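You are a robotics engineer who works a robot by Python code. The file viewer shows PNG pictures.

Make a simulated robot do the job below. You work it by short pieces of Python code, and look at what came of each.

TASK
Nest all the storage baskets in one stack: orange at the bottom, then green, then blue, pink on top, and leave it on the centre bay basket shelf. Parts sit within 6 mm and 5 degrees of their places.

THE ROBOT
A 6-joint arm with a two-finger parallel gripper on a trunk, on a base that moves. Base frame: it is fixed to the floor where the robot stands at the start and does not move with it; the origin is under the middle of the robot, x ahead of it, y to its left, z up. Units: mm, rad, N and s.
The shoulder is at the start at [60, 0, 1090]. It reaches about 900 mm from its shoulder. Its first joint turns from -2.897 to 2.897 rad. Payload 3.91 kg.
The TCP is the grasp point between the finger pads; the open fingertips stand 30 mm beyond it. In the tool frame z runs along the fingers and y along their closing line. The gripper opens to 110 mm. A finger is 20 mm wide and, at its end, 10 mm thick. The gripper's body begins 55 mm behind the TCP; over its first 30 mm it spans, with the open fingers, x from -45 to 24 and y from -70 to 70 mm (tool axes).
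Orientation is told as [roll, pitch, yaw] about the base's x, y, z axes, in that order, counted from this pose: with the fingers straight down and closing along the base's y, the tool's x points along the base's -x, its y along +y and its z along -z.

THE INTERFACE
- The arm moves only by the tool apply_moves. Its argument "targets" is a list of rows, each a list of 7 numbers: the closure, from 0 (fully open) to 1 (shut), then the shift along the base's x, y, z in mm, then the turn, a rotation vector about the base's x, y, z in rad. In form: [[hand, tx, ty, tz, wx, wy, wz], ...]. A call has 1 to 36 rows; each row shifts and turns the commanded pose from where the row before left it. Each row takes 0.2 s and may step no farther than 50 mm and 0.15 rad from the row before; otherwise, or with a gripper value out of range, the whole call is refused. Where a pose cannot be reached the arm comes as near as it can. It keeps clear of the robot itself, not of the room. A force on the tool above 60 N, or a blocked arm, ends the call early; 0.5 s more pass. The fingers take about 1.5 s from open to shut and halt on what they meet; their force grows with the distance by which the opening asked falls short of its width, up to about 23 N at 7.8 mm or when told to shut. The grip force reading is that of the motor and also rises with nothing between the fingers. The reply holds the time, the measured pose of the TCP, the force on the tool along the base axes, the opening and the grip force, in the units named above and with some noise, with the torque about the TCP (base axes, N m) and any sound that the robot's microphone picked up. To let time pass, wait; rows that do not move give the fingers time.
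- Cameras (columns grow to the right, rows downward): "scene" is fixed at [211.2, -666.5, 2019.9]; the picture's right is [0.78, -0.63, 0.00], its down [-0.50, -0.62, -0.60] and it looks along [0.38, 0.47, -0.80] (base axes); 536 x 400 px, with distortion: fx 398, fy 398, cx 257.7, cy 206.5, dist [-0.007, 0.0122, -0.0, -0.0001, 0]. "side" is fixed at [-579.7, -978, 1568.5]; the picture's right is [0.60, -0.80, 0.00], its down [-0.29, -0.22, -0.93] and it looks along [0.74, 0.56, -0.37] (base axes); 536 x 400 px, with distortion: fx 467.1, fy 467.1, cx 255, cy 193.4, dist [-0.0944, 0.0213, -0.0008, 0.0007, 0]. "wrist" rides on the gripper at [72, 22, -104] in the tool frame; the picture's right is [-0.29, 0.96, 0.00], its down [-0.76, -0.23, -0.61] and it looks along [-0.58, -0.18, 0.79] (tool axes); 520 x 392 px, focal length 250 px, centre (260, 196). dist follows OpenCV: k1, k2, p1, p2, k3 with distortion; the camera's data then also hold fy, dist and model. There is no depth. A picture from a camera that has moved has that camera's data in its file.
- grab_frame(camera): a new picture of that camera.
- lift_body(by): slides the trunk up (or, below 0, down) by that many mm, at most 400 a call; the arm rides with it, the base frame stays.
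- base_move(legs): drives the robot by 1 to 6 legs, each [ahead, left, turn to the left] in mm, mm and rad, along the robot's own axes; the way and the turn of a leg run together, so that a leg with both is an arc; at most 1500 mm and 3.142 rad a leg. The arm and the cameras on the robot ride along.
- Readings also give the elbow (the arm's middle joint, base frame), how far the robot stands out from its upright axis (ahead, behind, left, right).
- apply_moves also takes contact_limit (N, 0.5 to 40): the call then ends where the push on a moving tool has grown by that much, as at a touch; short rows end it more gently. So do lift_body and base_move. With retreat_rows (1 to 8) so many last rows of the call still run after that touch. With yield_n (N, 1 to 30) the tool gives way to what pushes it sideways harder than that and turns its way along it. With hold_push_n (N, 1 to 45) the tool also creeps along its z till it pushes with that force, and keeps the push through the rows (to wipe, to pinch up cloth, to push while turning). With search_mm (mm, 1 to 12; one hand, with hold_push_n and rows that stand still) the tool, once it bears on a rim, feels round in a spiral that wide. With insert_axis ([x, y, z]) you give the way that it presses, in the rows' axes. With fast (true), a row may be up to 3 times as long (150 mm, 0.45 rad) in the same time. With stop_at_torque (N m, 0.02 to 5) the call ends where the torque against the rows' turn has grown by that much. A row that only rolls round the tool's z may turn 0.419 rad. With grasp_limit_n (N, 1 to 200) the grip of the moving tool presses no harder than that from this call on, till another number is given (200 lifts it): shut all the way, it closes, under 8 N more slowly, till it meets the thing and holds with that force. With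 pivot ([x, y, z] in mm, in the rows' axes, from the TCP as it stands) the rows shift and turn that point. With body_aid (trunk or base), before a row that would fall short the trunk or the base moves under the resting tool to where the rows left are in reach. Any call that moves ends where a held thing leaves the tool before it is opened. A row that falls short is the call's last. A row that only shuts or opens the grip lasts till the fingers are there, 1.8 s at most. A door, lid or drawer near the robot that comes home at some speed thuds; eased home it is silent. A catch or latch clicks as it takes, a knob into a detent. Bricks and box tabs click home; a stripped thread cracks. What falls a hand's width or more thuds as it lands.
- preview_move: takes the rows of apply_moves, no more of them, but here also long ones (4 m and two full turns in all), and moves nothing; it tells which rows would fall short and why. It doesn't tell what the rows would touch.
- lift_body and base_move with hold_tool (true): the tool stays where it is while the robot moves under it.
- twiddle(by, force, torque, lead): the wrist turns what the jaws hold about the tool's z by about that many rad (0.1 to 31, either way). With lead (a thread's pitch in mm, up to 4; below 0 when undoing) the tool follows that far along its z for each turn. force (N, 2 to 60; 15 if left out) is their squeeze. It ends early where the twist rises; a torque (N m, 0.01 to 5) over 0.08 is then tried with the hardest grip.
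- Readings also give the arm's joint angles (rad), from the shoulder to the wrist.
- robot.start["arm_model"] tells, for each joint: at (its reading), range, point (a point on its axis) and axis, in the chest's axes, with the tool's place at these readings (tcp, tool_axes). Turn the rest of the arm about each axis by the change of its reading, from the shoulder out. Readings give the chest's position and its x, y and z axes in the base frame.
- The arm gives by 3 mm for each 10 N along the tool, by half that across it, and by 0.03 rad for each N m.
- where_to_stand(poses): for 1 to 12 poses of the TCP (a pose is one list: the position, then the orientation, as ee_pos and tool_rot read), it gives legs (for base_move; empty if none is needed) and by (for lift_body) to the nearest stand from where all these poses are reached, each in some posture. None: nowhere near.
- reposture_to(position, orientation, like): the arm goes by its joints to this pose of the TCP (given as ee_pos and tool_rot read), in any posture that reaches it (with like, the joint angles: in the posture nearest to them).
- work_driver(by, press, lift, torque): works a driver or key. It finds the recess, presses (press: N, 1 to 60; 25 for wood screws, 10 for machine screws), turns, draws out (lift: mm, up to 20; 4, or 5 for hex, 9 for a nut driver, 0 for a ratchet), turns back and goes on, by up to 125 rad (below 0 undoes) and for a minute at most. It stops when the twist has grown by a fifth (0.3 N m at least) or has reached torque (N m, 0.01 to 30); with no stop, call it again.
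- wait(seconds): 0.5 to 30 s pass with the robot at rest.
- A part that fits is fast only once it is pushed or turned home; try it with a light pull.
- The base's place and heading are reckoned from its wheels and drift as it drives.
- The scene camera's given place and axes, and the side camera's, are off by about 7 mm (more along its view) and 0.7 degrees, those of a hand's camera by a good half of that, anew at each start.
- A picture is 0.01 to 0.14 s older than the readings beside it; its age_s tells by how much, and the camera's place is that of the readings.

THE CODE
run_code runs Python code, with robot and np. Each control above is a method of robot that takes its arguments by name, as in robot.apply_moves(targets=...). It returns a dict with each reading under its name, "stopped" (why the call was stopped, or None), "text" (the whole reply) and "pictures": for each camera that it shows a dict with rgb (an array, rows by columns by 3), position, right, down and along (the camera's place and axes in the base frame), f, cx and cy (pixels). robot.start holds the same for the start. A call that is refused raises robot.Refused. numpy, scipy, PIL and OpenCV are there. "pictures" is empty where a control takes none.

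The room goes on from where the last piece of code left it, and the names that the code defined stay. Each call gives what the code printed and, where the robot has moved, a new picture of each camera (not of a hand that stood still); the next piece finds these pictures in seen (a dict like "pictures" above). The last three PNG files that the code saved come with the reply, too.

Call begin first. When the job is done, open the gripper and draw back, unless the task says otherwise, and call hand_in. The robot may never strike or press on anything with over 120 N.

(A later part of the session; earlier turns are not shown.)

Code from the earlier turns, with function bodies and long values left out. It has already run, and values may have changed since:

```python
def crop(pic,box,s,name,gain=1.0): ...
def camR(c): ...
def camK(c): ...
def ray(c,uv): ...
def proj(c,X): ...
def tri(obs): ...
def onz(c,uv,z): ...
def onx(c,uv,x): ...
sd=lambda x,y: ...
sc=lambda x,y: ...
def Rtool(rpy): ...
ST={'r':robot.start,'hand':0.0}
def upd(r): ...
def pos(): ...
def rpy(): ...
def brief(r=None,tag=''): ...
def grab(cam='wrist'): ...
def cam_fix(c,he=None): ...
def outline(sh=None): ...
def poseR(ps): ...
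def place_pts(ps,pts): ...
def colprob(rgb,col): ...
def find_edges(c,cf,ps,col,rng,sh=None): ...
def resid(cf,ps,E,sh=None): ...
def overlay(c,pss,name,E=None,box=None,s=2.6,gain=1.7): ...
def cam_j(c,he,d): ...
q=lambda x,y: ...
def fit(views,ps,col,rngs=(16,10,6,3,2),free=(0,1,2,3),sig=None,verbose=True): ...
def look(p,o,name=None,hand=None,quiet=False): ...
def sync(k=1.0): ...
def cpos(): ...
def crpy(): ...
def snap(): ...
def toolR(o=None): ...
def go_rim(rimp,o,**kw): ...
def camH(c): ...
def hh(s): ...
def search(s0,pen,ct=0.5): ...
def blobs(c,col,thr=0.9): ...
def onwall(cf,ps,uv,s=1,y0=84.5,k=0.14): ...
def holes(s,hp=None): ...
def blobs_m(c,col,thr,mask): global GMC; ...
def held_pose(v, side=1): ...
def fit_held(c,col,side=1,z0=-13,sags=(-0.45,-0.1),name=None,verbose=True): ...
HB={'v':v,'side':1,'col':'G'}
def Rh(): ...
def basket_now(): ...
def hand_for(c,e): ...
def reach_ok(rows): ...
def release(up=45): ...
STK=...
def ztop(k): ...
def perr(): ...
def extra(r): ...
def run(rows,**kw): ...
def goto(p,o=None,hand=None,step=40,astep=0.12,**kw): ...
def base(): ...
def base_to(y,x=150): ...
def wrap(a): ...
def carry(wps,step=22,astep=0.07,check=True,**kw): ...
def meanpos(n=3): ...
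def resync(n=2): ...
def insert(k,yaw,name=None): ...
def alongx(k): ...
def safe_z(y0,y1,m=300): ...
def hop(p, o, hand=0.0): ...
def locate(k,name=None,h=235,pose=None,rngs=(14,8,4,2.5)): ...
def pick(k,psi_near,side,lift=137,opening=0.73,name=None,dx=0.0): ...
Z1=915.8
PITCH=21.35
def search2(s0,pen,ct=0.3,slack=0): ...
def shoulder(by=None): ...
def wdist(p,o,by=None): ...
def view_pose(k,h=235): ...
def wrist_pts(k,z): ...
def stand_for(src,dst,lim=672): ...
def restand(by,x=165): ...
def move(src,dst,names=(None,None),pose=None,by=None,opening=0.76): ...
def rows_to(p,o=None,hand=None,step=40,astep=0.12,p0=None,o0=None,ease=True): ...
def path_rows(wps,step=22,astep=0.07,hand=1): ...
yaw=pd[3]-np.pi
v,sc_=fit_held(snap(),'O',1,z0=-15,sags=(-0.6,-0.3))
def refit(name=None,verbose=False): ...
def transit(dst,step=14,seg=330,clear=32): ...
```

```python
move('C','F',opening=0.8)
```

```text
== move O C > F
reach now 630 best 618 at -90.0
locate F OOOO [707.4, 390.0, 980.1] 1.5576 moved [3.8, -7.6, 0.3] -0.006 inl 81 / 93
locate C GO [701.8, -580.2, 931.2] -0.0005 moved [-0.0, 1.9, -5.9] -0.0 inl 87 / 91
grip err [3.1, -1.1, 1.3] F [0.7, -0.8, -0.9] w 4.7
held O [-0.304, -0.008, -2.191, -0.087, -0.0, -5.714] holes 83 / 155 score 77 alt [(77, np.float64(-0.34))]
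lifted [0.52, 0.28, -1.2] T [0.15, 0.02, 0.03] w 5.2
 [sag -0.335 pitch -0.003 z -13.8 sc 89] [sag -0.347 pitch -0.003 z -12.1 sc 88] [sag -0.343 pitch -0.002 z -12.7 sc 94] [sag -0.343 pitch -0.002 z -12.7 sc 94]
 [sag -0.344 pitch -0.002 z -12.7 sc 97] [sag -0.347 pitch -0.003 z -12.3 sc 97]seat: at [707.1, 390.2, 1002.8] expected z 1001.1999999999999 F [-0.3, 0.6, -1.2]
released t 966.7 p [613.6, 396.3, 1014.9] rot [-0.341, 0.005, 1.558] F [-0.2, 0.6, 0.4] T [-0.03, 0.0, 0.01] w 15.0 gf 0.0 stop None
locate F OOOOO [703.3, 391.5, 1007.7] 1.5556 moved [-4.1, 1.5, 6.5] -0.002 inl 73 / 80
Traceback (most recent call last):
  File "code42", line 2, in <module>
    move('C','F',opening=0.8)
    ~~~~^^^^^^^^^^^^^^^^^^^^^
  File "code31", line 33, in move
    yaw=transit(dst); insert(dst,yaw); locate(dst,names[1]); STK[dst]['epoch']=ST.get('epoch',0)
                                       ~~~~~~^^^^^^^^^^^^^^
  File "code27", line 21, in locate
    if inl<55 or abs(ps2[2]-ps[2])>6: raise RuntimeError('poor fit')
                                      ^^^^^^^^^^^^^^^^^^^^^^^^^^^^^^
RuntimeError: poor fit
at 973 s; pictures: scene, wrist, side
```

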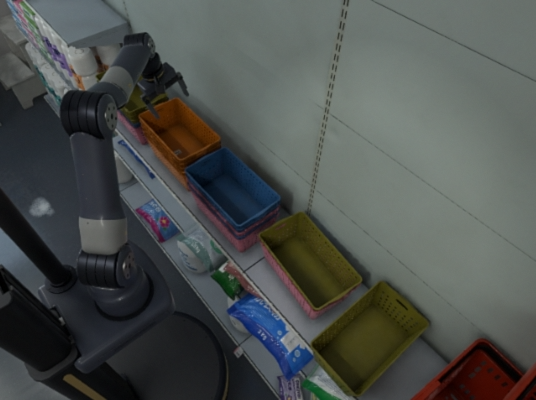

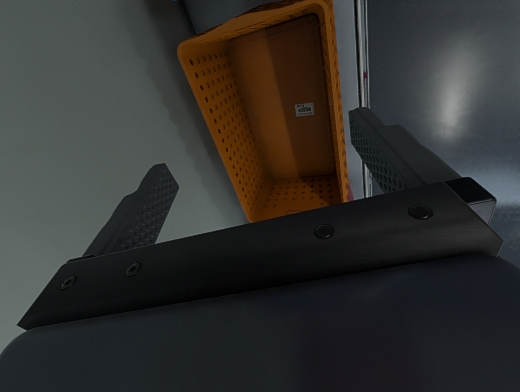

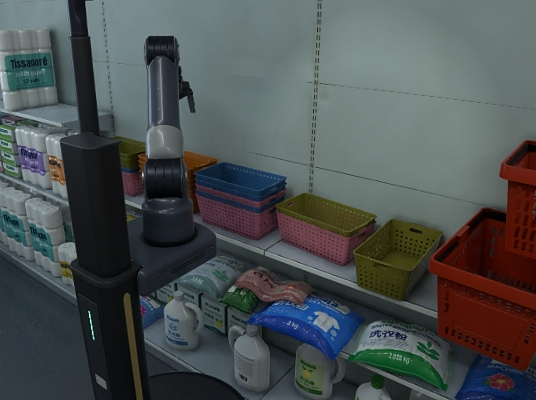

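```python
_fe=find_edges
FLAG={'inside':False}
def find_edges(c,cf,ps,col,rng,sh=None):
    E=_fe(c,cf,ps,col,rng,sh)
    if FLAG['inside'] and len(E):
        pts,nr=outline(sh); i=E[:,0].astype(int); X=place_pts(ps,pts[i]); N=nr[i]@poseR(ps).T
        E=E[((cf['position']-X)*N).sum(1)<-4]
    return E
def locate(k,name=None,h=235,pose=None,rngs=(14,8,4,2.5)):
    p,o=pose or view_pose(k,h); hop(p,o); upd(robot.wait(seconds=0.5))
    if ST['r']['width']<108: upd(robot.wait(seconds=1.0))
    c=snap(); ps=STK[k]['ps'].copy(); ps[2]=ztop(k); cols=STK[k]['cols']; col=cols[-1]
    FLAG['inside']=col in cols[-4:-1]
    try: ps2,E,inl=fit([c],ps,col,rngs=rngs,sig=[30,30,2.0,.2],verbose=False)
    finally: FLAG['inside']=False
    print('locate',k,''.join(cols),np.round(ps2[:3],1).tolist(),round(ps2[3],4),'moved',(ps2-ps)[:3].round(1).tolist(),round(ps2[3]-ps[3],3),'inl',inl,'/',len(E[0]))
    if name: overlay(c,[ps2],name,E[0],box=(0,0,520,260),s=2)
    STK[k]['img']=c
    if inl<50 or abs(ps2[2]-ps[2])>6.5: raise RuntimeError('poor fit')
    STK[k]['ps']=ps2; return ps2
_fh=fit_held
def fit_held(c,col,side=1,z0=-12,sags=(-0.45,-0.22),name=None,verbose=True):
    v,sc_=_fh(c,col,side,z0,sags,name,False)
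    if v[2]>-6.5 or abs(v[5])>4.5:
        alt=[_fh(c,col,side,z0,(s-0.015,s+0.015),name,False) for s in (v[0]-0.035,v[0]+0.035)]
        alt=[a for a in alt if a[0][2]<=-6.5]
        if alt: v,sc_=max(alt,key=lambda a:a[1])
    if verbose: print('held',col,np.round(v,3).tolist(),'score',round(sc_))
    return v,sc_
locate('F','a.png',pose=(np.array([690,325,1205]),np.array([0,0,np.pi/2]))); STK['F']['epoch']=ST['epoch']
goto([560,200,1250],[0,0,0])
```

```text
locate F OOOOO [706.9, 392.0, 1001.8] 1.5549 moved [-0.5, 2.0, 0.6] -0.003 inl 75 / 76
at 980 s; pictures: scene, wrist, side, a.png
```

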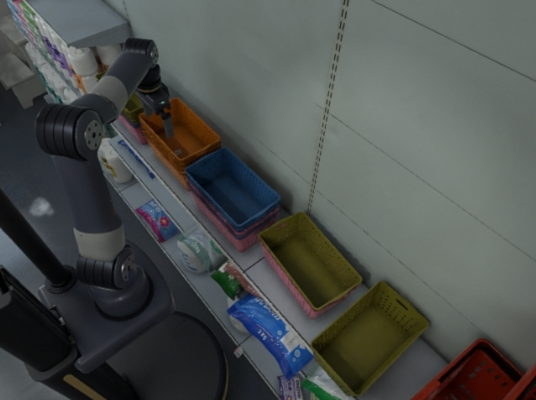

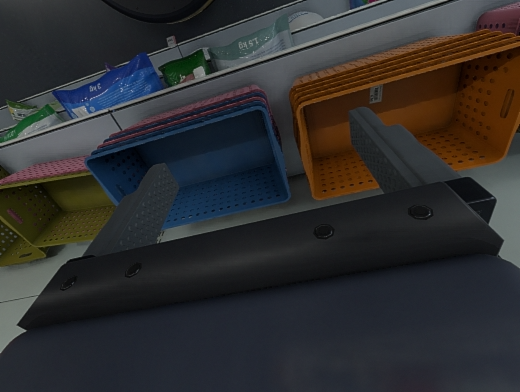

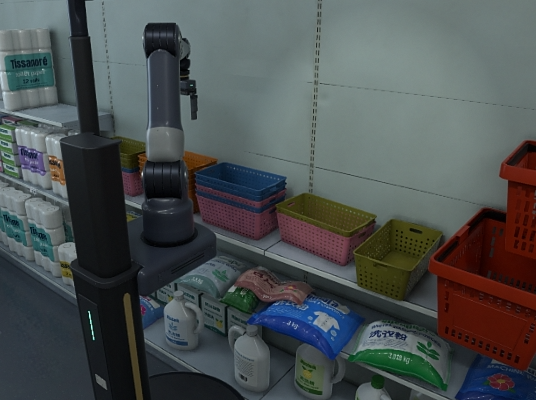

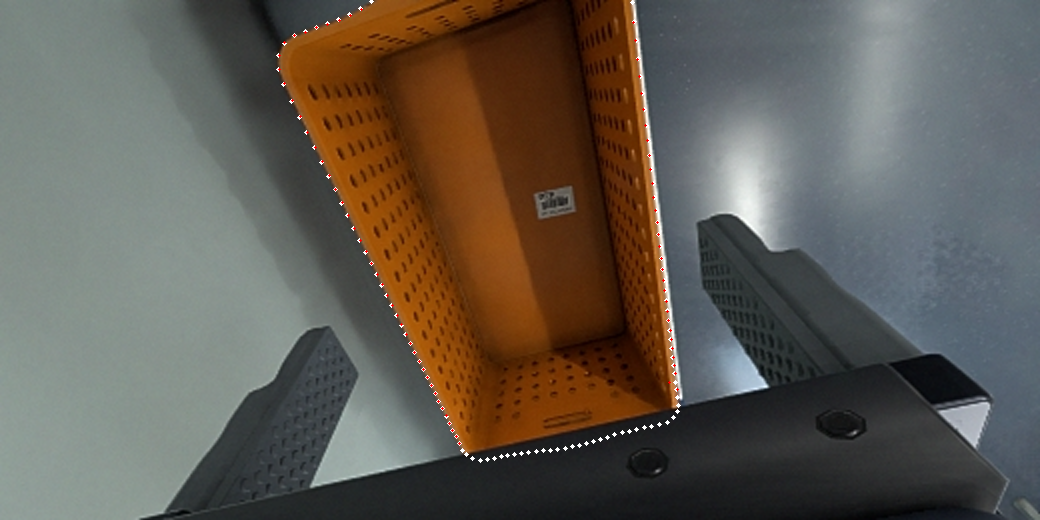

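```python
def view_pose(k,h=235):
    ps=STK[k]['ps']; z=ztop(k)+h; sg=np.sign(ps[1]-base()[1])
    if alongx(k): cands=[([ps[0]-90,ps[1]-5,z+30],[0,0,0]),([ps[0]-80,ps[1]-sg*30,z],[sg*0.12,0,0]),([ps[0]-80,ps[1]-sg*45,z-25],[sg*0.2,0,0])]
    else: cands=[([ps[0]-25,ps[1]-10,z-15],[0,0,0]),([ps[0]-10,ps[1]-10,z-60],[0,-0.12,0]),([ps[0]-15,ps[1]-sg*65,z-25],[0,0,sg*np.pi/2]),([ps[0]-25,ps[1]-sg*65,z-50],[-sg*0.12,0,sg*np.pi/2])]
    for p,o in cands:
        if wdist(p,o)<650: return np.array(p),np.array(o,float)
    p,o=min(cands,key=lambda c:wdist(*c)); return np.array(p),np.array(o,float)
move('B','F',by=-10)
move('C','F',opening=0.8)
```

```text
== move G B > F
base [170.6, -15.0, -0.006]
locate F OOOOO [707.1, 393.6, 1000.0] 1.5544 moved [0.2, 1.6, -1.2] -0.0 inl 72 / 73
locate B PG [727.6, -295.8, 936.3] -1.6906 moved [-0.0, 1.2, -0.9] -0.001 inl 92 / 94
grip err [-0.8, 1.8, -1.1] F [0.4, -0.5, 0.3] w 4.9
held G [-0.314, -0.003, -9.796, 1.548, 0.002, 2.129] score 74
lifted [0.15, -0.05, -1.19] T [0.04, 0.13, -0.02] w 5.1
 [sag -0.316 pitch -0.004 z -9.8 sc 73] [sag -0.317 pitch -0.004 z -9.7 sc 75] [sag -0.318 pitch -0.003 z -9.6 sc 76]
 [sag -0.318 pitch -0.003 z -9.7 sc 75] [sag -0.380 pitch 0.006 z -10.8 sc 81] t 1027.9 p [614.4, 395.8, 1076.1] rot [0.318, 0.0, -1.589] F [-1.1, 0.9, -1.5] T [0.0, 0.11, 0.03] w 5.1 gf 23.1 stop None
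Traceback (most recent call last):
  File "code44", line 9, in <module>
    move('B','F',by=-10)
    ~~~~^^^^^^^^^^^^^^^^
  File "code31", line 33, in move
    yaw=transit(dst); insert(dst,yaw); locate(dst,names[1]); STK[dst]['epoch']=ST.get('epoch',0)
                      ~~~~~~^^^^^^^^^
  File "code25", line 28, in insert
    if r['stopped'] or abs(v[0]-HB['v'][0])>0.06: brief(); raise RuntimeError('caught on the way in')
                                                           ^^^^^^^^^^^^^^^^^^^^^^^^^^^^^^^^^^^^^^^^^^
RuntimeError: caught on the way in
at 1028 s; pictures: scene, wrist, side
```

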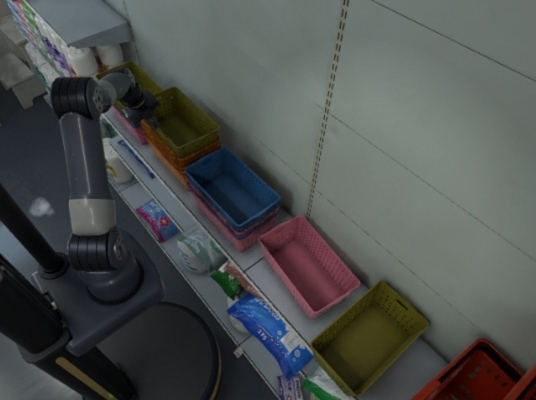

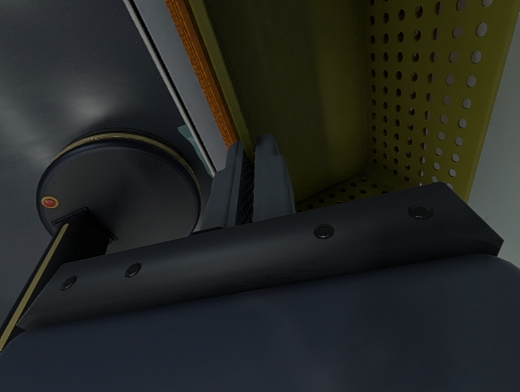

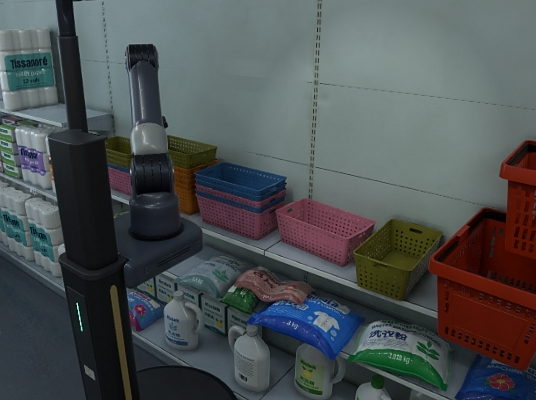

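```python
v,sc_=refit('a.png'); upd(robot.wait(seconds=1.5)); print(ST['r']['text'].split('\n')[3:6]); v,sc_=refit(); HB['v']=v; print(basket_now())
crop(grab('scene'),(120,70,240,190),6,'c.png',1.9)
```

```text
[sag -0.381 pitch 0.006 z -10.6 sc 80]['force: [-0.4, -0.6, -1.2]', 'mean force: [0.03, -0.02, -1.39]', 'torque: [0.02, 0.11, -0.01]']
 [sag -0.381 pitch 0.007 z -10.6 sc 80](array([ 708. ,  392.9, 1061.2]), array([-1.6,  0. , -0.1]))
at 1029 s; pictures: scene, wrist, side, a.png, c.png
```

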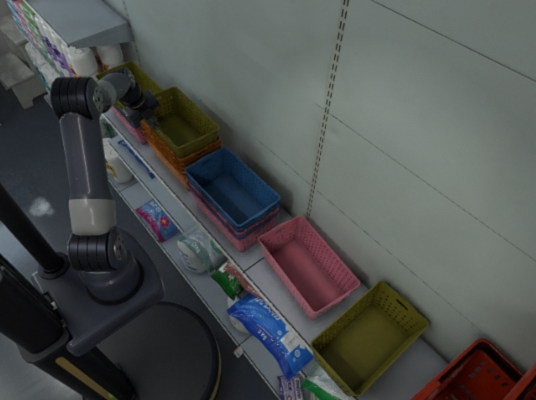

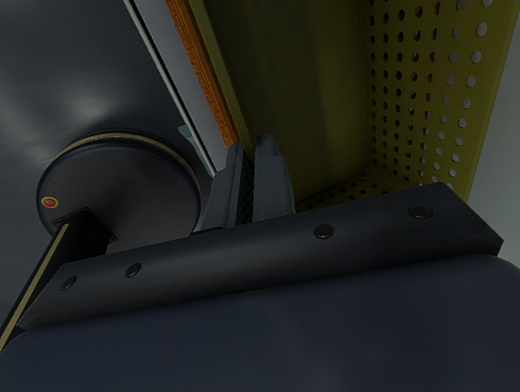

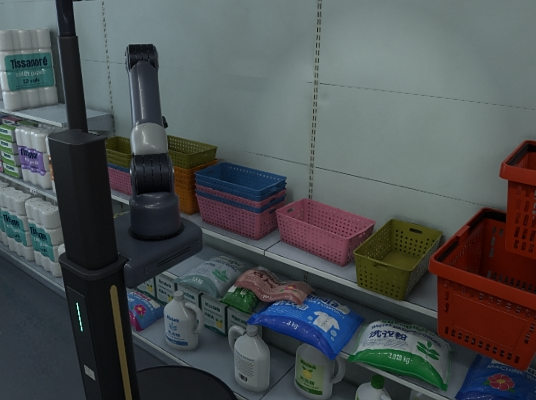

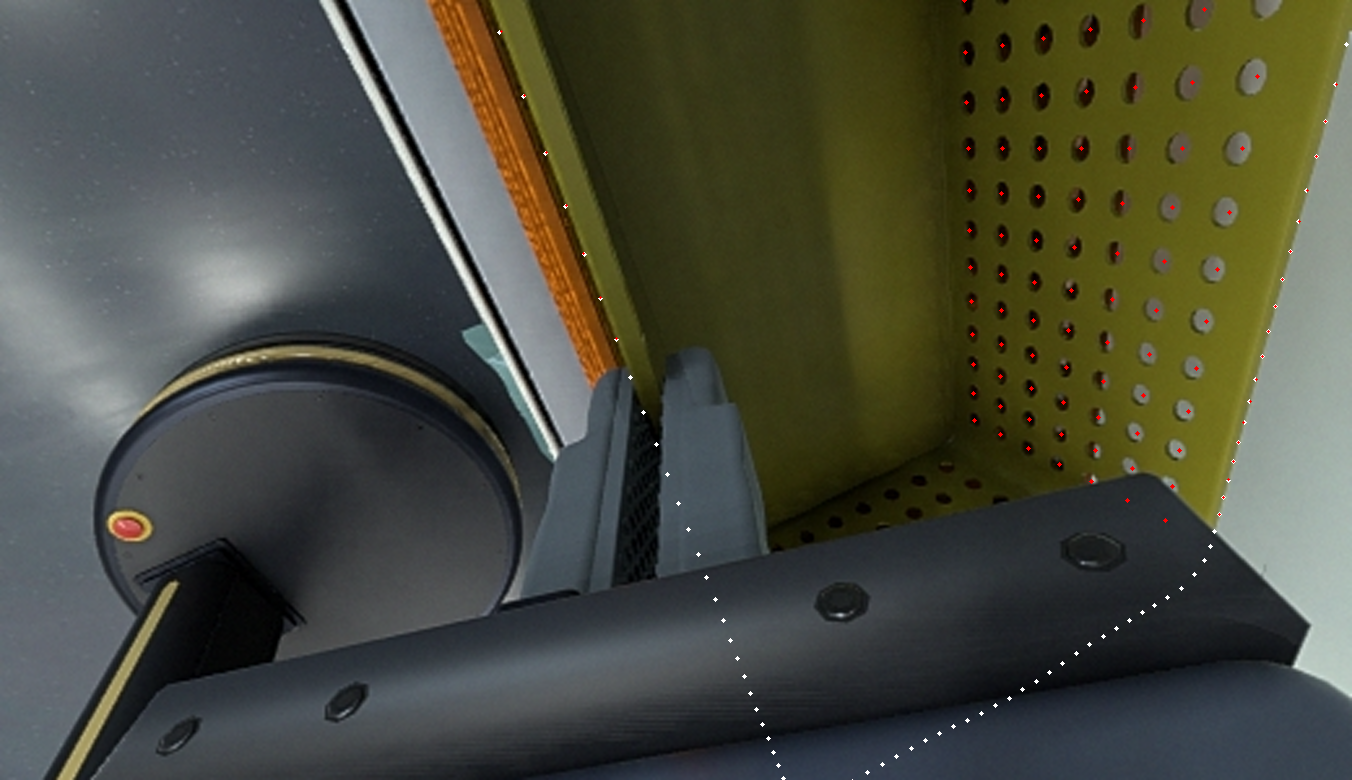

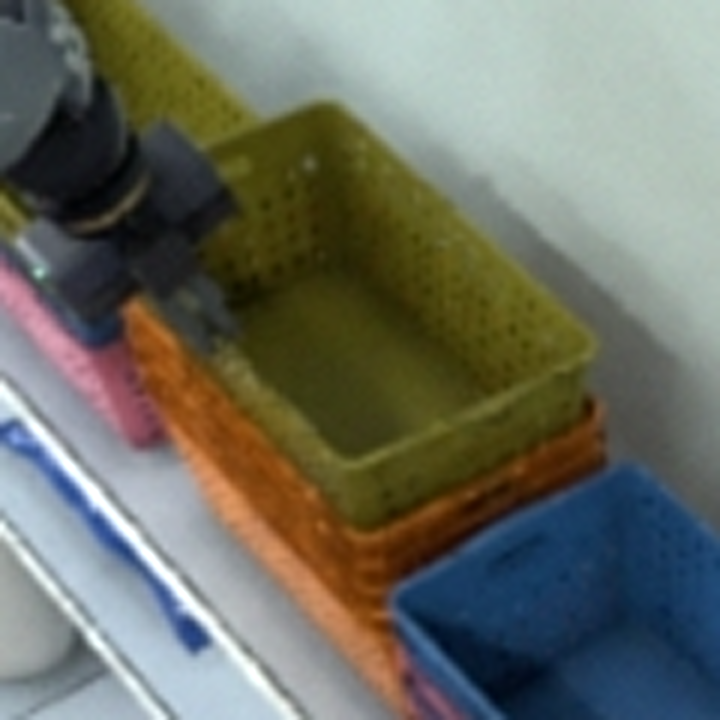

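```python
def seat(k,yaw):
    ps=STK[k]['ps']; zs=Z1+PITCH*len(STK[k]['cols']); tgt=lambda z:[ps[0],ps[1],z,yaw]
    r=carry([tgt(zs+1.5)],step=5,astep=0.03,check=False,contact_limit=2.5)
    c,e=basket_now(); print(' seat: at',c.round(1).tolist(),'expected z',round(zs,1),'F',ST['r']['force'])
    if c[2]>zs+10: brief(); raise RuntimeError('stopped high')
    release(); STK[k]['cols'].append(HB['col'])
def insert(k,yaw,name=None):
    ps=STK[k]['ps']; n=len(STK[k]['cols']); zs=Z1+PITCH*n; tgt=lambda z:[ps[0],ps[1],z,yaw]
    resync(); v,sc_=refit()
    if sc_>30 and abs(v[0]-HB['v'][0])<0.06: HB['v']=0.5*(HB['v']+v)
    else: raise RuntimeError('held pose changed')
    carry([tgt(basket_now()[0][2]-2)],check=False)
    if n==0: r=carry([tgt(zs+25)],step=15,check=False)
    else:
        r=carry([tgt(zs+45)],step=10,check=False,contact_limit=3)
        v,sc_=refit()
        if r['stopped'] or v[0]-HB['v'][0]>0.05 or abs(v[1]-HB['v'][1])>0.05: brief(); raise RuntimeError('caught on the way in')
        if v[0]-HB['v'][0]<-0.03:
            print('slipped; levelling'); HB['v']=v; carry([tgt(zs+45)],step=5,astep=0.02,check=False)
    seat(k,yaw)
pd=STK['F']['ps']; yaw=pd[3]-np.pi
carry([[pd[0],pd[1],1066,yaw]],step=5,astep=0.02,check=False); refit()
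seat('F',yaw); locate('F'); STK['F']['epoch']=ST['epoch']
move('C','F',opening=0.8)
```

```text
[sag -0.379 pitch 0.006 z -11.1 sc 81]STOPPED stopped in row 11: the force on the tool changed by as much as was asked; the commanded po
 seat: at [707.1, 394.0, 1027.6] expected z 1022.5 F [0.5, -1.3, -0.9]
released t 1034.5 p [614.1, 400.2, 1036.5] rot [0.383, -0.006, -1.595] F [-0.6, -0.3, 0.3] T [-0.02, -0.01, -0.02] w 15.1 gf 0.1 stop None
locate F OOOOOG [707.2, 394.0, 1022.6] 1.5482 moved [0.1, 0.4, 0.1] -0.006 inl 68 / 71
== move G C > F
reach now 661 best 620 at -90.0
locate C G [699.4, -577.5, 913.8] 0.0013 moved [-2.4, 2.6, -2.0] 0.002 inl 65 / 79
grip err [2.9, 1.8, -1.1] F [-0.7, 0.1, -0.6] w 4.7
held G [-0.311, -0.004, -10.145, 0.441, -0.007, -2.599] score 76
lifted [-0.2, -0.02, -1.29] T [0.15, 0.02, 0.03] w 5.2
 [sag -0.307 pitch -0.006 z -11.2 sc 86] [sag -0.309 pitch -0.007 z -10.8 sc 85] [sag -0.294 pitch -0.006 z -12.3 sc 92] [sag -0.309 pitch -0.006 z -10.8 sc 92]
 [sag -0.309 pitch -0.006 z -10.8 sc 92] [sag -0.319 pitch -0.007 z -9.4 sc 95]STOPPED stopped in row 11: the force on the tool changed by as much as was asked; the commanded po
 seat: at [708.3, 394.1, 1049.0] expected z 1043.9 F [-0.3, 0.4, -1.3]
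released t 1094.8 p [617.2, 399.6, 1059.3] rot [-0.311, 0.01, 1.554] F [0.6, -0.4, -0.9] T [0.0, 0.0, -0.02] w 15.1 gf 0.0 stop None
locate F OOOOOGG [708.3, 395.0, 1044.3] 1.5527 moved [1.1, 0.9, 0.4] 0.004 inl 59 / 59
at 1101 s; pictures: scene, wrist, side
```

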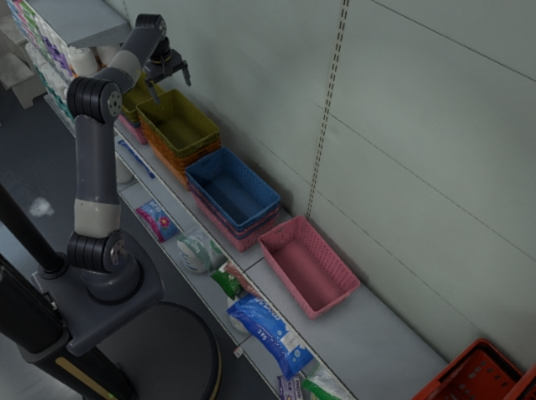

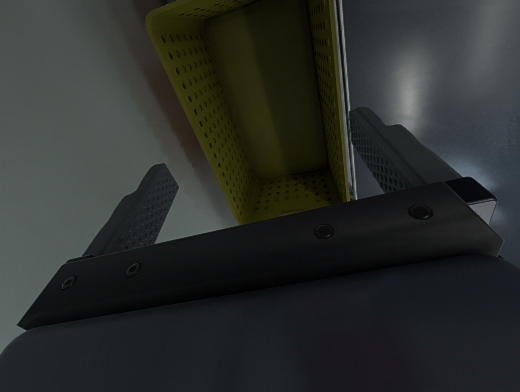

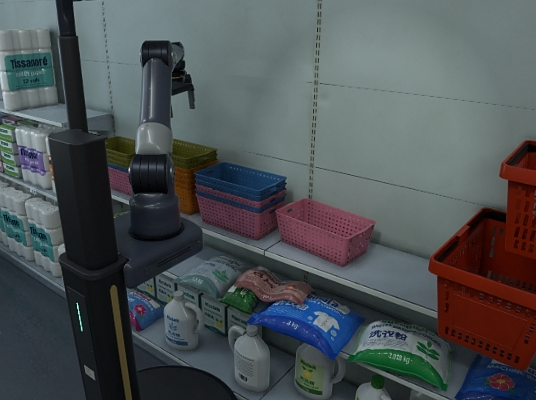

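```python
move('T','F',by=400)
move('T','F')
```

```text
== move G T > F
base [160.0, 413.0, -0.008]
locate F OOOOOGG [707.5, 406.8, 1044.3] 1.5482 moved [-0.8, 11.8, 0.4] -0.004 inl 65 / 69
locate T PBGGG [693.1, 746.8, 1000.3] 1.5634 moved [5.4, 3.6, -0.9] 0.001 inl 75 / 75
grip err [0.1, 1.1, -0.5] F [0.2, -0.5, 0.1] w 4.7
held G [-0.311, -0.003, -9.592, 0.569, 0.007, -0.606] score 70
lifted [0.26, -0.46, -1.3] T [-0.03, 0.12, 0.0] w 4.9
 [sag -0.317 pitch -0.006 z -9.9 sc 71] [sag -0.315 pitch -0.004 z -9.7 sc 68]
 [sag -0.318 pitch -0.006 z -9.9 sc 71] [sag -0.321 pitch -0.003 z -8.7 sc 70]STOPPED stopped in row 11: the force on the tool changed by as much as was asked; the commanded po
 seat: at [707.8, 406.9, 1067.7] expected z 1065.2 F [0.7, 0.2, -1.0]
released t 1147.9 p [615.0, 407.4, 1076.4] rot [0.318, 0.002, -1.593] F [0.4, 0.2, 0.9] T [-0.01, -0.04, -0.02] w 15.0 gf 0.1 stop None
locate F OOOOOGGG [707.2, 406.7, 1065.7] 1.5463 moved [-0.3, -0.1, 0.4] -0.002 inl 65 / 65
== move G T > F
reach now 530 best 475 at 510.0
locate T PBGG [692.2, 746.6, 978.8] 1.5635 moved [-0.9, -0.2, -1.1] 0.0 inl 75 / 76
grip err [0.4, 1.2, -0.0] F [-0.4, 0.2, 0.3] w 4.6
held G [-0.33, -0.002, -10.578, 1.659, 0.003, 0.065] score 75
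lifted [0.12, 0.32, -1.24] T [-0.01, 0.11, 0.03] w 5.0
 [sag -0.331 pitch -0.000 z -10.5 sc 72] [sag -0.333 pitch -0.001 z -10.6 sc 74]
 [sag -0.333 pitch -0.001 z -10.7 sc 75] [sag -0.339 pitch -0.001 z -9.5 sc 71]STOPPED stopped in row 11: the force on the tool changed by as much as was asked; the commanded po
 seat: at [707.5, 406.1, 1089.4] expected z 1086.6 F [-0.3, -0.2, 0.3]
released t 1192.8 p [614.6, 409.3, 1098.4] rot [0.333, 0.002, -1.6] F [-0.2, 0.7, 0.5] T [0.01, 0.0, 0.0] w 15.1 gf 0.1 stop None
locate F OOOOOGGGG [706.4, 407.1, 1086.0] 1.5404 moved [-0.9, 0.5, -0.6] -0.006 inl 64 / 67
at 1200 s; pictures: scene, wrist, side
```

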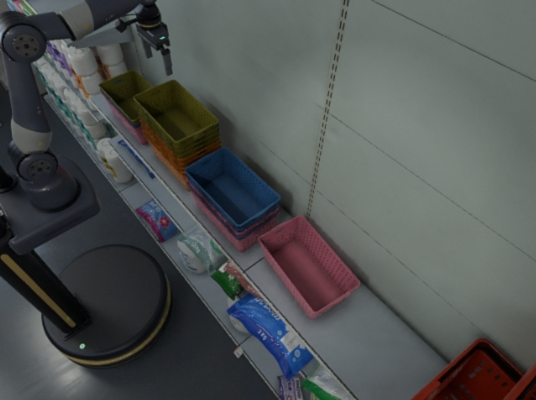

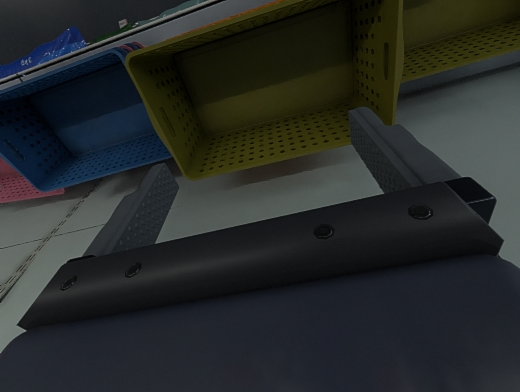

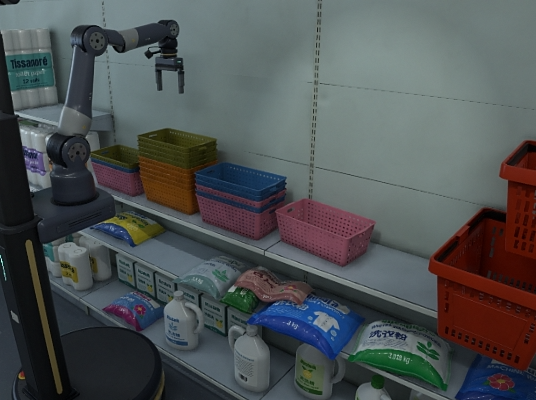

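```python
crop(grab('side'),(120,110,240,220),7,'a.png',2.0)
cS=look([470,130,1130],[0,-0.55,0.85],quiet=True)
im=overlay(cS,[np.r_[STK['F']['ps'][:2],Z1+PITCH*i,STK['F']['ps'][3]] for i in (0,8)],'b.png',box=(60,0,460,240),s=3,gain=1.9)
```

```text
at 1204 s; pictures: scene, wrist, side, a.png, b.png
```

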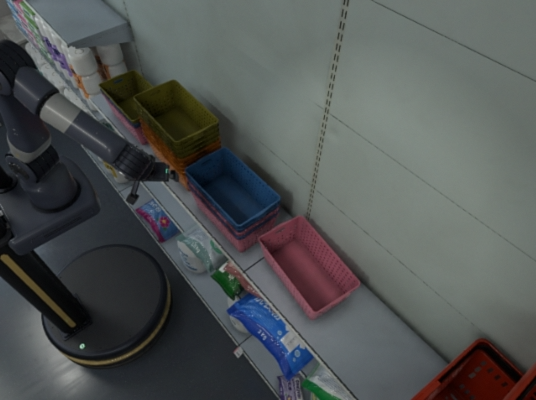

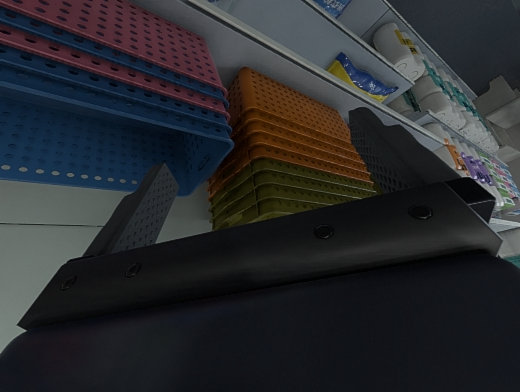

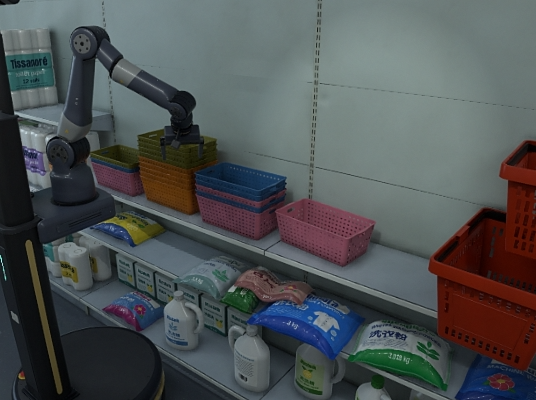

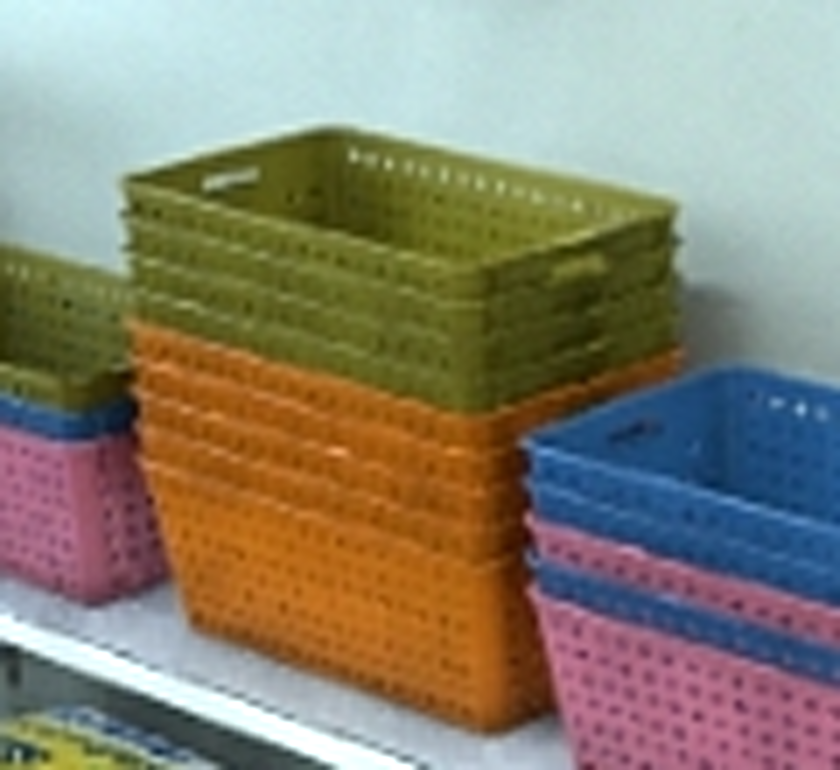

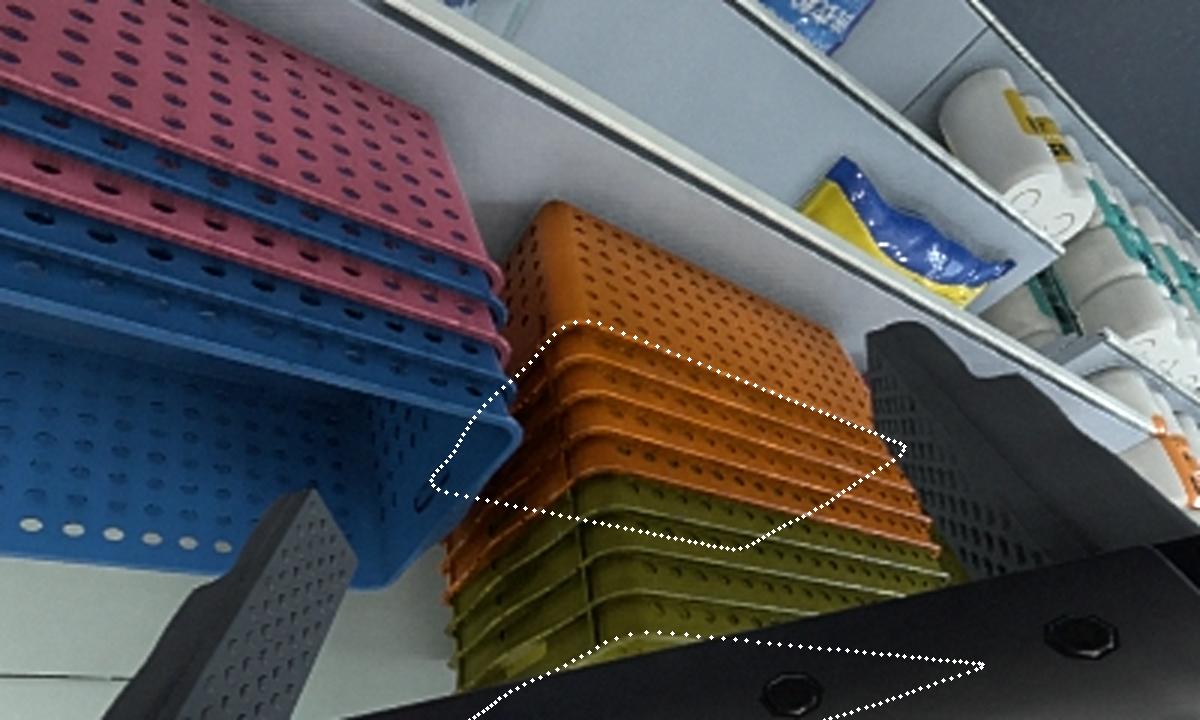

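```python
def hop(p,o,hand=0.0):
    p=np.array(p,float); c=cpos(); fy=STK['F']['ps'][1]; zF=ztop('F')+85
    others=[ztop(j) for j in STK if j!='F' and STK[j]['cols']]; z=max(others+[800])+85
    inF=lambda y:abs(y-fy)<285
    if c[2]<(zF if inF(c[1]) and c[0]>500 else z)-3: goto(np.r_[c[:2],zF if inF(c[1]) and c[0]>500 else z],None,hand); c=cpos()
    cross=(c[1]-fy)*(p[1]-fy)<0
    if not inF(c[1]) and c[2]<zF and (inF(p[1]) or cross): goto([min(c[0],600),fy+np.sign(c[1]-fy)*300,zF],o,hand); c=cpos()
    if not inF(p[1]) and p[2]<zF and (inF(c[1]) or cross): goto([min(p[0],600),fy+np.sign(p[1]-fy)*300,max(zF,c[2]-120)],o,hand)
    goto(p,o,hand)
def view_pose(k,h=235):
    ps=STK[k]['ps']; z=ztop(k)+h; sg=np.sign(ps[1]-base()[1])
    cands=[([ps[0]-25,ps[1]-10,z-15],[0,0,0]),([ps[0]-10,ps[1]-10,z-60],[0,-0.12,0]),([ps[0]-15,ps[1]-sg*65,z-25],[0,0,sg*np.pi/2]),([ps[0]-25,ps[1]-sg*65,z-50],[-sg*0.12,0,sg*np.pi/2]),([ps[0]-45,ps[1]-10,z-75],[0,-0.25,0])]
    if abs(ps[1]-base()[1])<200: cands=[cands[0],cands[1],cands[4]]
    for p,o in cands:
        if wdist(p,o)<655: return np.array(p),np.array(o,float)
    p,o=min(cands,key=lambda c:wdist(*c)); return np.array(p),np.array(o,float)
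def transit(dst,step=14,seg=330,clear=30):
    c,e=basket_now(); pd=STK[dst]['ps']; yaw=pd[3]+np.pi*np.round((-np.pi/2-pd[3])/np.pi); v0=HB['v'].copy()
    fy=STK['F']['ps'][1]; sg=np.sign(c[1]-fy); zF=ztop('F')+115+clear
    zl=max([c[2]]+[ztop(j)+115+clear for j in STK if j!='F' and STK[j]['cols'] and min(c[1],fy)-100<STK[j]['ps'][1]<max(c[1],fy)+100])
    ye=fy+sg*362; y0=c[1] if abs(c[1]-fy)>362 else ye
    legs=[[[c[0],y0,zl,e[0]]]]
    if abs(c[1]-fy)>400: legs.append([[690,ye,zl,yaw]])
    legs[-1].append([690,ye,max(zF,zl),yaw])
    if dst=='F': legs.append([[pd[0],pd[1],max(zF,zl),yaw]]); zd=zF-5
    else:
        legs.append([[690,fy,zF,yaw]]); legs.append([[690,fy-sg*362,zF,yaw]]); zd=(ztop(dst) if STK[dst]['cols'] else 800)+140
        legs.append([[pd[0],fy-sg*362,zd+30,yaw]])
    legs[-1].append([pd[0],pd[1],zd,yaw])
    if not reach_ok(path_rows([w for l in legs for w in l],30)): raise RuntimeError('reach')
    for l in legs:
        for w in l: carry([w],step=step,astep=0.04,check=False)
        v,sc_=refit()
        if sc_<30 or v[0]<v0[0]-0.06 or v[0]<-0.42: raise RuntimeError('slipping')
        HB['v']=0.5*(HB['v']+v)
    print(); return yaw
def move(src,dst,names=(None,None),pose=None,by=None,opening=0.76):
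    print('== move',STK[src]['cols'][-1],src,'>',dst)
    if by is not None: restand(by); ST['epoch']+=1
    for k in dict.fromkeys(('F',dst)):
        if STK[k]['cols'] and STK[k].get('epoch',-1)!=ST['epoch']: locate(k); STK[k]['epoch']=ST['epoch']
    locate(src,names[0],pose=pose); STK[src]['epoch']=-1
    pick(src,-np.pi/2,1,opening=opening)
    yaw=transit(dst); insert(dst,yaw); locate(dst,names[1]); STK[dst]['epoch']=ST['epoch']
goto([520,130,1220],[0,0,0])
move('T','F')
move('T','F')
```

```text
== move G T > F
locate T PBG [692.7, 746.5, 956.9] 1.562 moved [0.4, -0.1, -1.6] -0.002 inl 97 / 97
grip err [-1.3, -1.4, 0.8] F [0.0, 0.1, -1.0] w 4.9
held G [-0.335, -0.0, -10.727, 1.705, 0.003, -2.111] score 76
lifted [0.36, -0.11, -1.33] T [-0.02, 0.12, 0.03] w 5.0
 [sag -0.336 pitch -0.001 z -11.0 sc 75] [sag -0.339 pitch 0.001 z -10.8 sc 72]
 [sag -0.339 pitch -0.000 z -10.9 sc 72] [sag -0.341 pitch -0.000 z -9.9 sc 70] seat: at [706.4, 407.3, 1109.7] expected z 1108.0 F [0.3, 0.7, 0.5]
released t 1245.7 p [614.5, 410.2, 1120.6] rot [0.339, -0.002, -1.604] F [-0.2, 0.1, -0.1] T [0.01, -0.02, 0.01] w 15.2 gf 0.0 stop None
locate F OOOOOGGGGG [706.2, 408.1, 1107.9] 1.5365 moved [-0.1, 1.0, -0.0] -0.004 inl 80 / 82
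== move B T > F
locate T PB [691.3, 746.2, 935.7] 1.5582 moved [-1.3, -0.3, -1.5] -0.004 inl 100 / 101
grip err [0.4, 1.3, -1.0] F [0.2, 0.3, 0.0] w 4.8
held B [-0.319, -0.004, -10.08, 1.563, 0.003, 0.455] score 73
lifted [-0.19, 0.06, -0.94] T [0.0, 0.12, 0.0] w 5.1
 [sag -0.320 pitch -0.004 z -10.3 sc 71] [sag -0.322 pitch -0.003 z -10.2 sc 69]
 [sag -0.322 pitch -0.003 z -10.1 sc 70] [sag -0.326 pitch -0.005 z -9.3 sc 73] seat: at [706.3, 407.7, 1131.1] expected z 1129.3 F [2.1, -0.6, -0.5]
released t 1294.1 p [613.3, 409.9, 1140.5] rot [0.325, 0.001, -1.607] F [0.3, -0.1, 0.3] T [0.04, -0.01, 0.01] w 15.1 gf 0.1 stop None
locate F OOOOOGGGGGB [704.9, 406.9, 1129.7] 1.54 moved [-1.3, -1.3, 0.4] 0.003 inl 77 / 78
at 1302 s; pictures: scene, wrist, side
```

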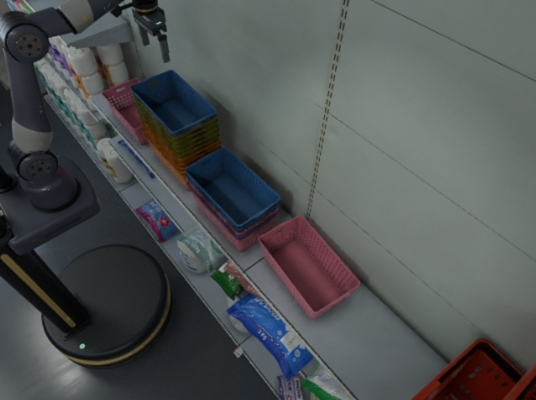

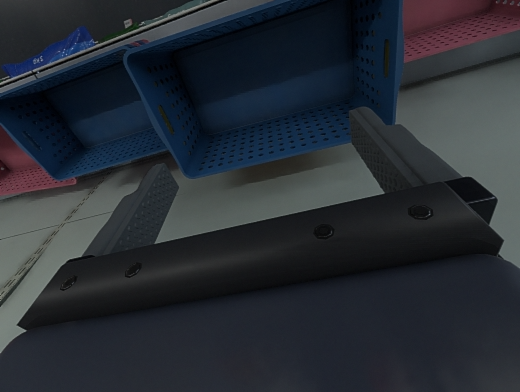

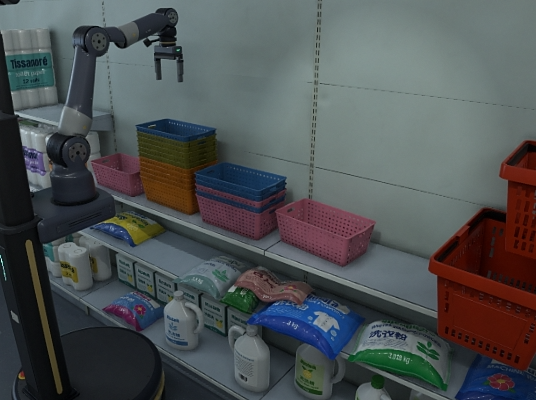

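```python
STK['A']['ps'][1]+=13; STK['B']['ps'][1]+=11
move('A','F')
move('A','F')
```

```text
== move B A > F
locate A PBPBB [691.0, 58.2, 1000.7] 1.5702 moved [0.9, 0.9, -0.5] 0.002 inl 74 / 81
grip err [0.6, -1.2, -0.4] F [-0.1, -0.2, -0.2] w 5.0
held B [-0.315, 0.001, -9.709, 0.523, 0.007, -0.983] score 67
lifted [0.14, -0.02, -1.13] T [0.02, 0.13, 0.01] w 4.8
 [sag -0.321 pitch -0.002 z -9.8 sc 65] [sag -0.323 pitch -0.002 z -10.1 sc 72]
 [sag -0.322 pitch -0.003 z -10.1 sc 73] [sag -0.326 pitch 0.001 z -8.6 sc 69]STOPPED stopped in row 11: the force on the tool changed by as much as was asked; the commanded po
 seat: at [705.7, 405.9, 1153.7] expected z 1150.7 F [1.3, 0.3, 0.0]
released t 1339.9 p [612.8, 407.6, 1162.7] rot [0.321, 0.0, -1.605] F [-0.4, 0.2, 0.2] T [-0.03, 0.05, -0.01] w 15.3 gf 0.0 stop None
locate F OOOOOGGGGGBB [704.9, 404.6, 1149.6] 1.5424 moved [0.0, -2.3, -1.0] 0.002 inl 60 / 61
== move B A > F
locate A PBPB [690.3, 58.1, 978.5] 1.567 moved [-0.7, -0.1, -1.4] -0.003 inl 76 / 81
grip err [0.9, 1.3, -1.0] F [1.6, 0.4, 1.0] w 4.8
held B [-0.32, -0.003, -10.317, 1.48, 0.002, 0.874] score 72
lifted [-0.01, 0.16, -1.52] T [0.03, 0.11, 0.03] w 5.2
 [sag -0.321 pitch -0.003 z -10.3 sc 70] [sag -0.322 pitch -0.002 z -10.4 sc 72]
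 [sag -0.324 pitch -0.002 z -10.1 sc 71] [sag -0.325 pitch 0.001 z -9.0 sc 68]STOPPED stopped in row 11: the force on the tool changed by as much as was asked; the commanded po
 seat: at [705.1, 404.1, 1175.5] expected z 1172.0 F [1.2, 0.8, -0.7]
released t 1388.6 p [612.3, 407.4, 1184.1] rot [0.324, 0.0, -1.595] F [-0.4, -0.6, 0.1] T [-0.03, 0.01, 0.02] w 15.1 gf 0.0 stop None
locate F OOOOOGGGGGBBB [704.7, 405.0, 1172.3] 1.5447 moved [-0.2, 0.4, 0.3] 0.002 inl 80 / 81
at 1396 s; pictures: scene, wrist, side
```

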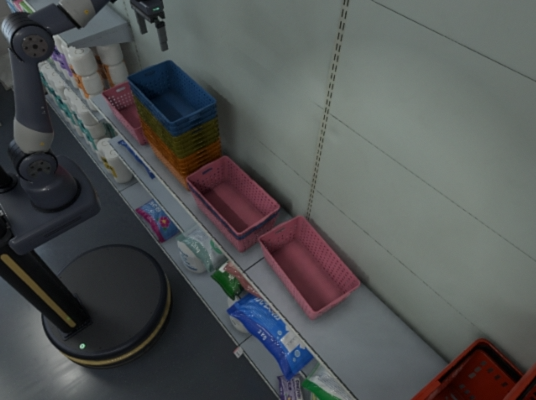

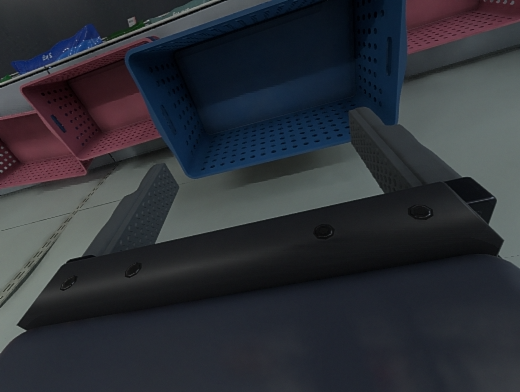

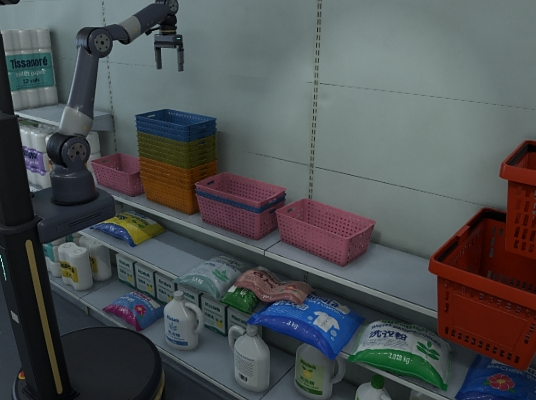

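```python
move('A','T')
move('A','F')
```

```text
== move P A > T
locate T P [690.0, 745.8, 914.4] 1.5567 moved [-1.4, -0.4, -1.4] -0.002 inl 100 / 102
locate A PBP [690.8, 57.5, 957.8] 1.5664 moved [0.5, -0.6, -0.7] -0.001 inl 58 / 62
grip err [-0.9, 1.2, -1.4] F [0.6, -0.1, -0.1] w 4.9
held P [-0.306, -0.006, -9.556, 1.29, 0.002, 1.313] score 68
lifted [0.04, 0.15, -1.4] T [-0.03, 0.15, 0.0] w 4.9
 [sag -0.308 pitch -0.005 z -9.6 sc 68] [sag -0.308 pitch -0.005 z -9.6 sc 67] [sag -0.301 pitch -0.001 z -9.8 sc 62] [sag -0.311 pitch -0.004 z -8.9 sc 63]
 [sag -0.312 pitch -0.002 z -8.8 sc 65] [sag -0.304 pitch 0.003 z -7.9 sc 64]STOPPED stopped in row 11: the force on the tool changed by as much as was asked; the commanded po
 seat: at [689.7, 746.7, 938.8] expected z 937.1 F [0.3, -0.6, -1.2]
released t 1460.7 p [598.1, 749.8, 947.2] rot [0.311, 0.001, -1.587] F [0.5, -0.9, 0.8] T [-0.02, -0.01, 0.0] w 14.9 gf 0.0 stop None
locate T PP [690.1, 745.0, 935.4] 1.5469 moved [0.1, -0.8, -1.8] -0.01 inl 81 / 81
== move B A > F
locate A PB [688.6, 56.1, 936.3] 1.5661 moved [-2.2, -1.4, -0.9] -0.0 inl 100 / 100
grip err [-1.3, 0.1, -0.0] F [0.7, -0.5, 0.2] w 4.5
held B [-0.333, -0.002, -10.677, 1.694, 0.003, -0.364] score 74
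lifted [-0.07, -0.02, -1.36] T [-0.02, 0.11, -0.04] w 5.0
 [sag -0.335 pitch -0.002 z -10.6 sc 71] [sag -0.338 pitch -0.000 z -10.2 sc 72]
 [sag -0.336 pitch -0.001 z -10.8 sc 71] [sag -0.341 pitch -0.003 z -9.8 sc 72] seat: at [704.8, 404.9, 1195.4] expected z 1193.3 F [0.9, 1.2, -0.4]
released t 1512.9 p [611.8, 407.0, 1205.6] rot [0.34, 0.001, -1.599] F [-0.6, 0.2, -0.2] T [0.03, -0.01, 0.0] w 14.7 gf 0.0 stop None
locate F OOOOOGGGGGBBBB [703.9, 405.0, 1193.5] 1.541 moved [-0.8, -0.0, 0.1] -0.004 inl 72 / 72
at 1521 s; pictures: scene, wrist, side
```

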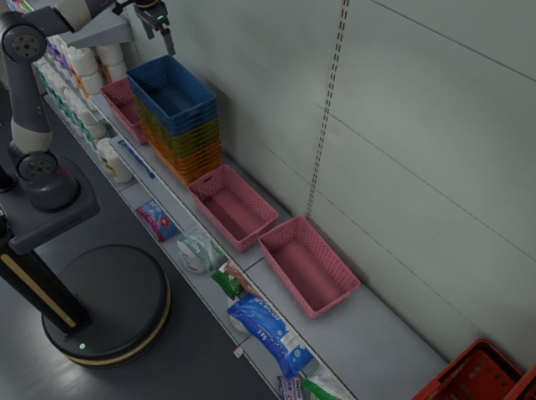

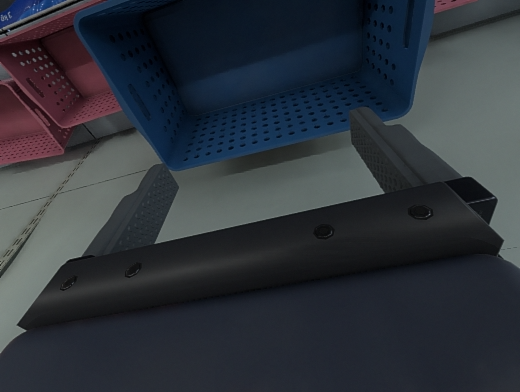

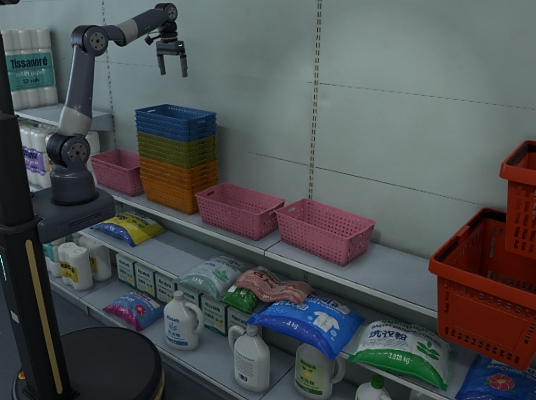

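```python
STK['B']['ps'][1]-=4; STK['F']['ps'][1]-=4; STK['A']['ps'][1]-=4
move('B','F',by=225)
move('A','F')
```

```text
== move P B > F
base [169.8, 230.4, 0.002]
locate F OOOOOGGGGGBBBB [705.2, 400.1, 1194.1] 1.541 moved [1.2, -0.8, 0.7] 0.0 inl 72 / 72
locate B P [727.8, -288.3, 913.8] -1.6732 moved [0.2, 0.5, -2.0] 0.017 inl 37 / 60
Traceback (most recent call last):
  File "code52", line 3, in <module>
    move('B','F',by=225)
    ~~~~^^^^^^^^^^^^^^^^
  File "code49", line 43, in move
    locate(src,names[0],pose=pose); STK[src]['epoch']=-1
    ~~~~~~^^^^^^^^^^^^^^^^^^^^^^^^
  File "code43", line 20, in locate
    if inl<50 or abs(ps2[2]-ps[2])>6.5: raise RuntimeError('poor fit')
                                        ^^^^^^^^^^^^^^^^^^^^^^^^^^^^^^
RuntimeError: poor fit
at 1537 s; pictures: scene, wrist, side
```

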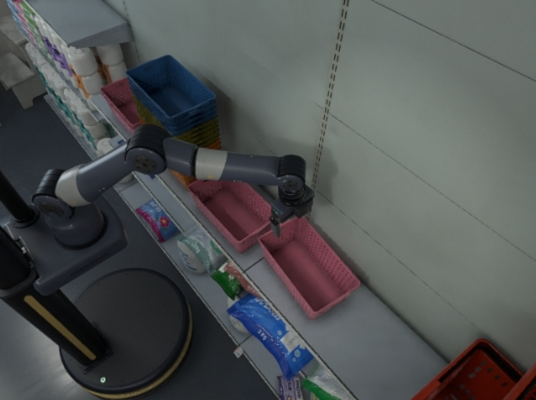

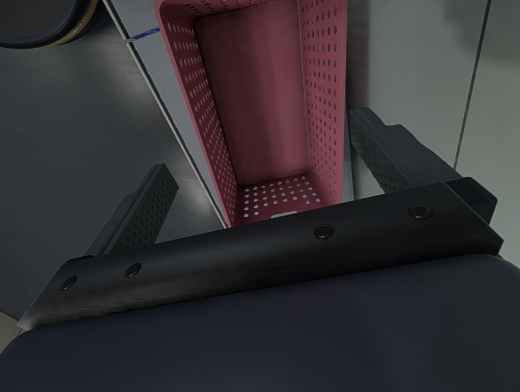

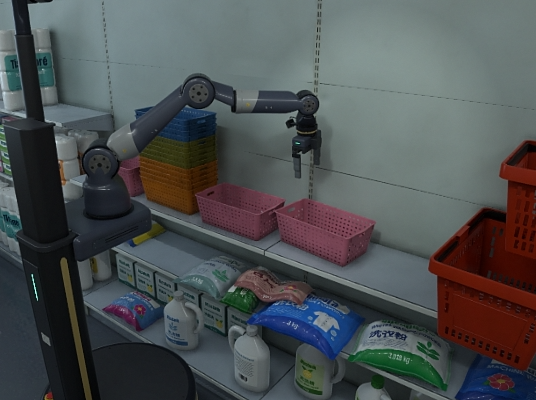

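```python
ca=STK['B']['img']
cb=look([690,-195,1165],[0.1,0,-np.pi/2],quiet=True)
cc=look([660,-240,1110],[-0.15,0,0],quiet=True)
ps0=STK['B']['ps'].copy(); ps0[2]=Z1
ps,E,inl=fit([ca,cb,cc],ps0,'P',rngs=(10,6,4,2.5),sig=[30,30,2,.2])
overlay(cb,[ps],'a.png',E[1],box=(0,0,520,260),s=2); overlay(cc,[ps],'b.png',E[2],box=(0,0,520,260),s=2);
```

```text
fit P [726.6, -289.5, 914.9] [-1.6855] n 245 inl 170 med 0.46
at 1543 s; pictures: scene, wrist, side, a.png, b.png
```

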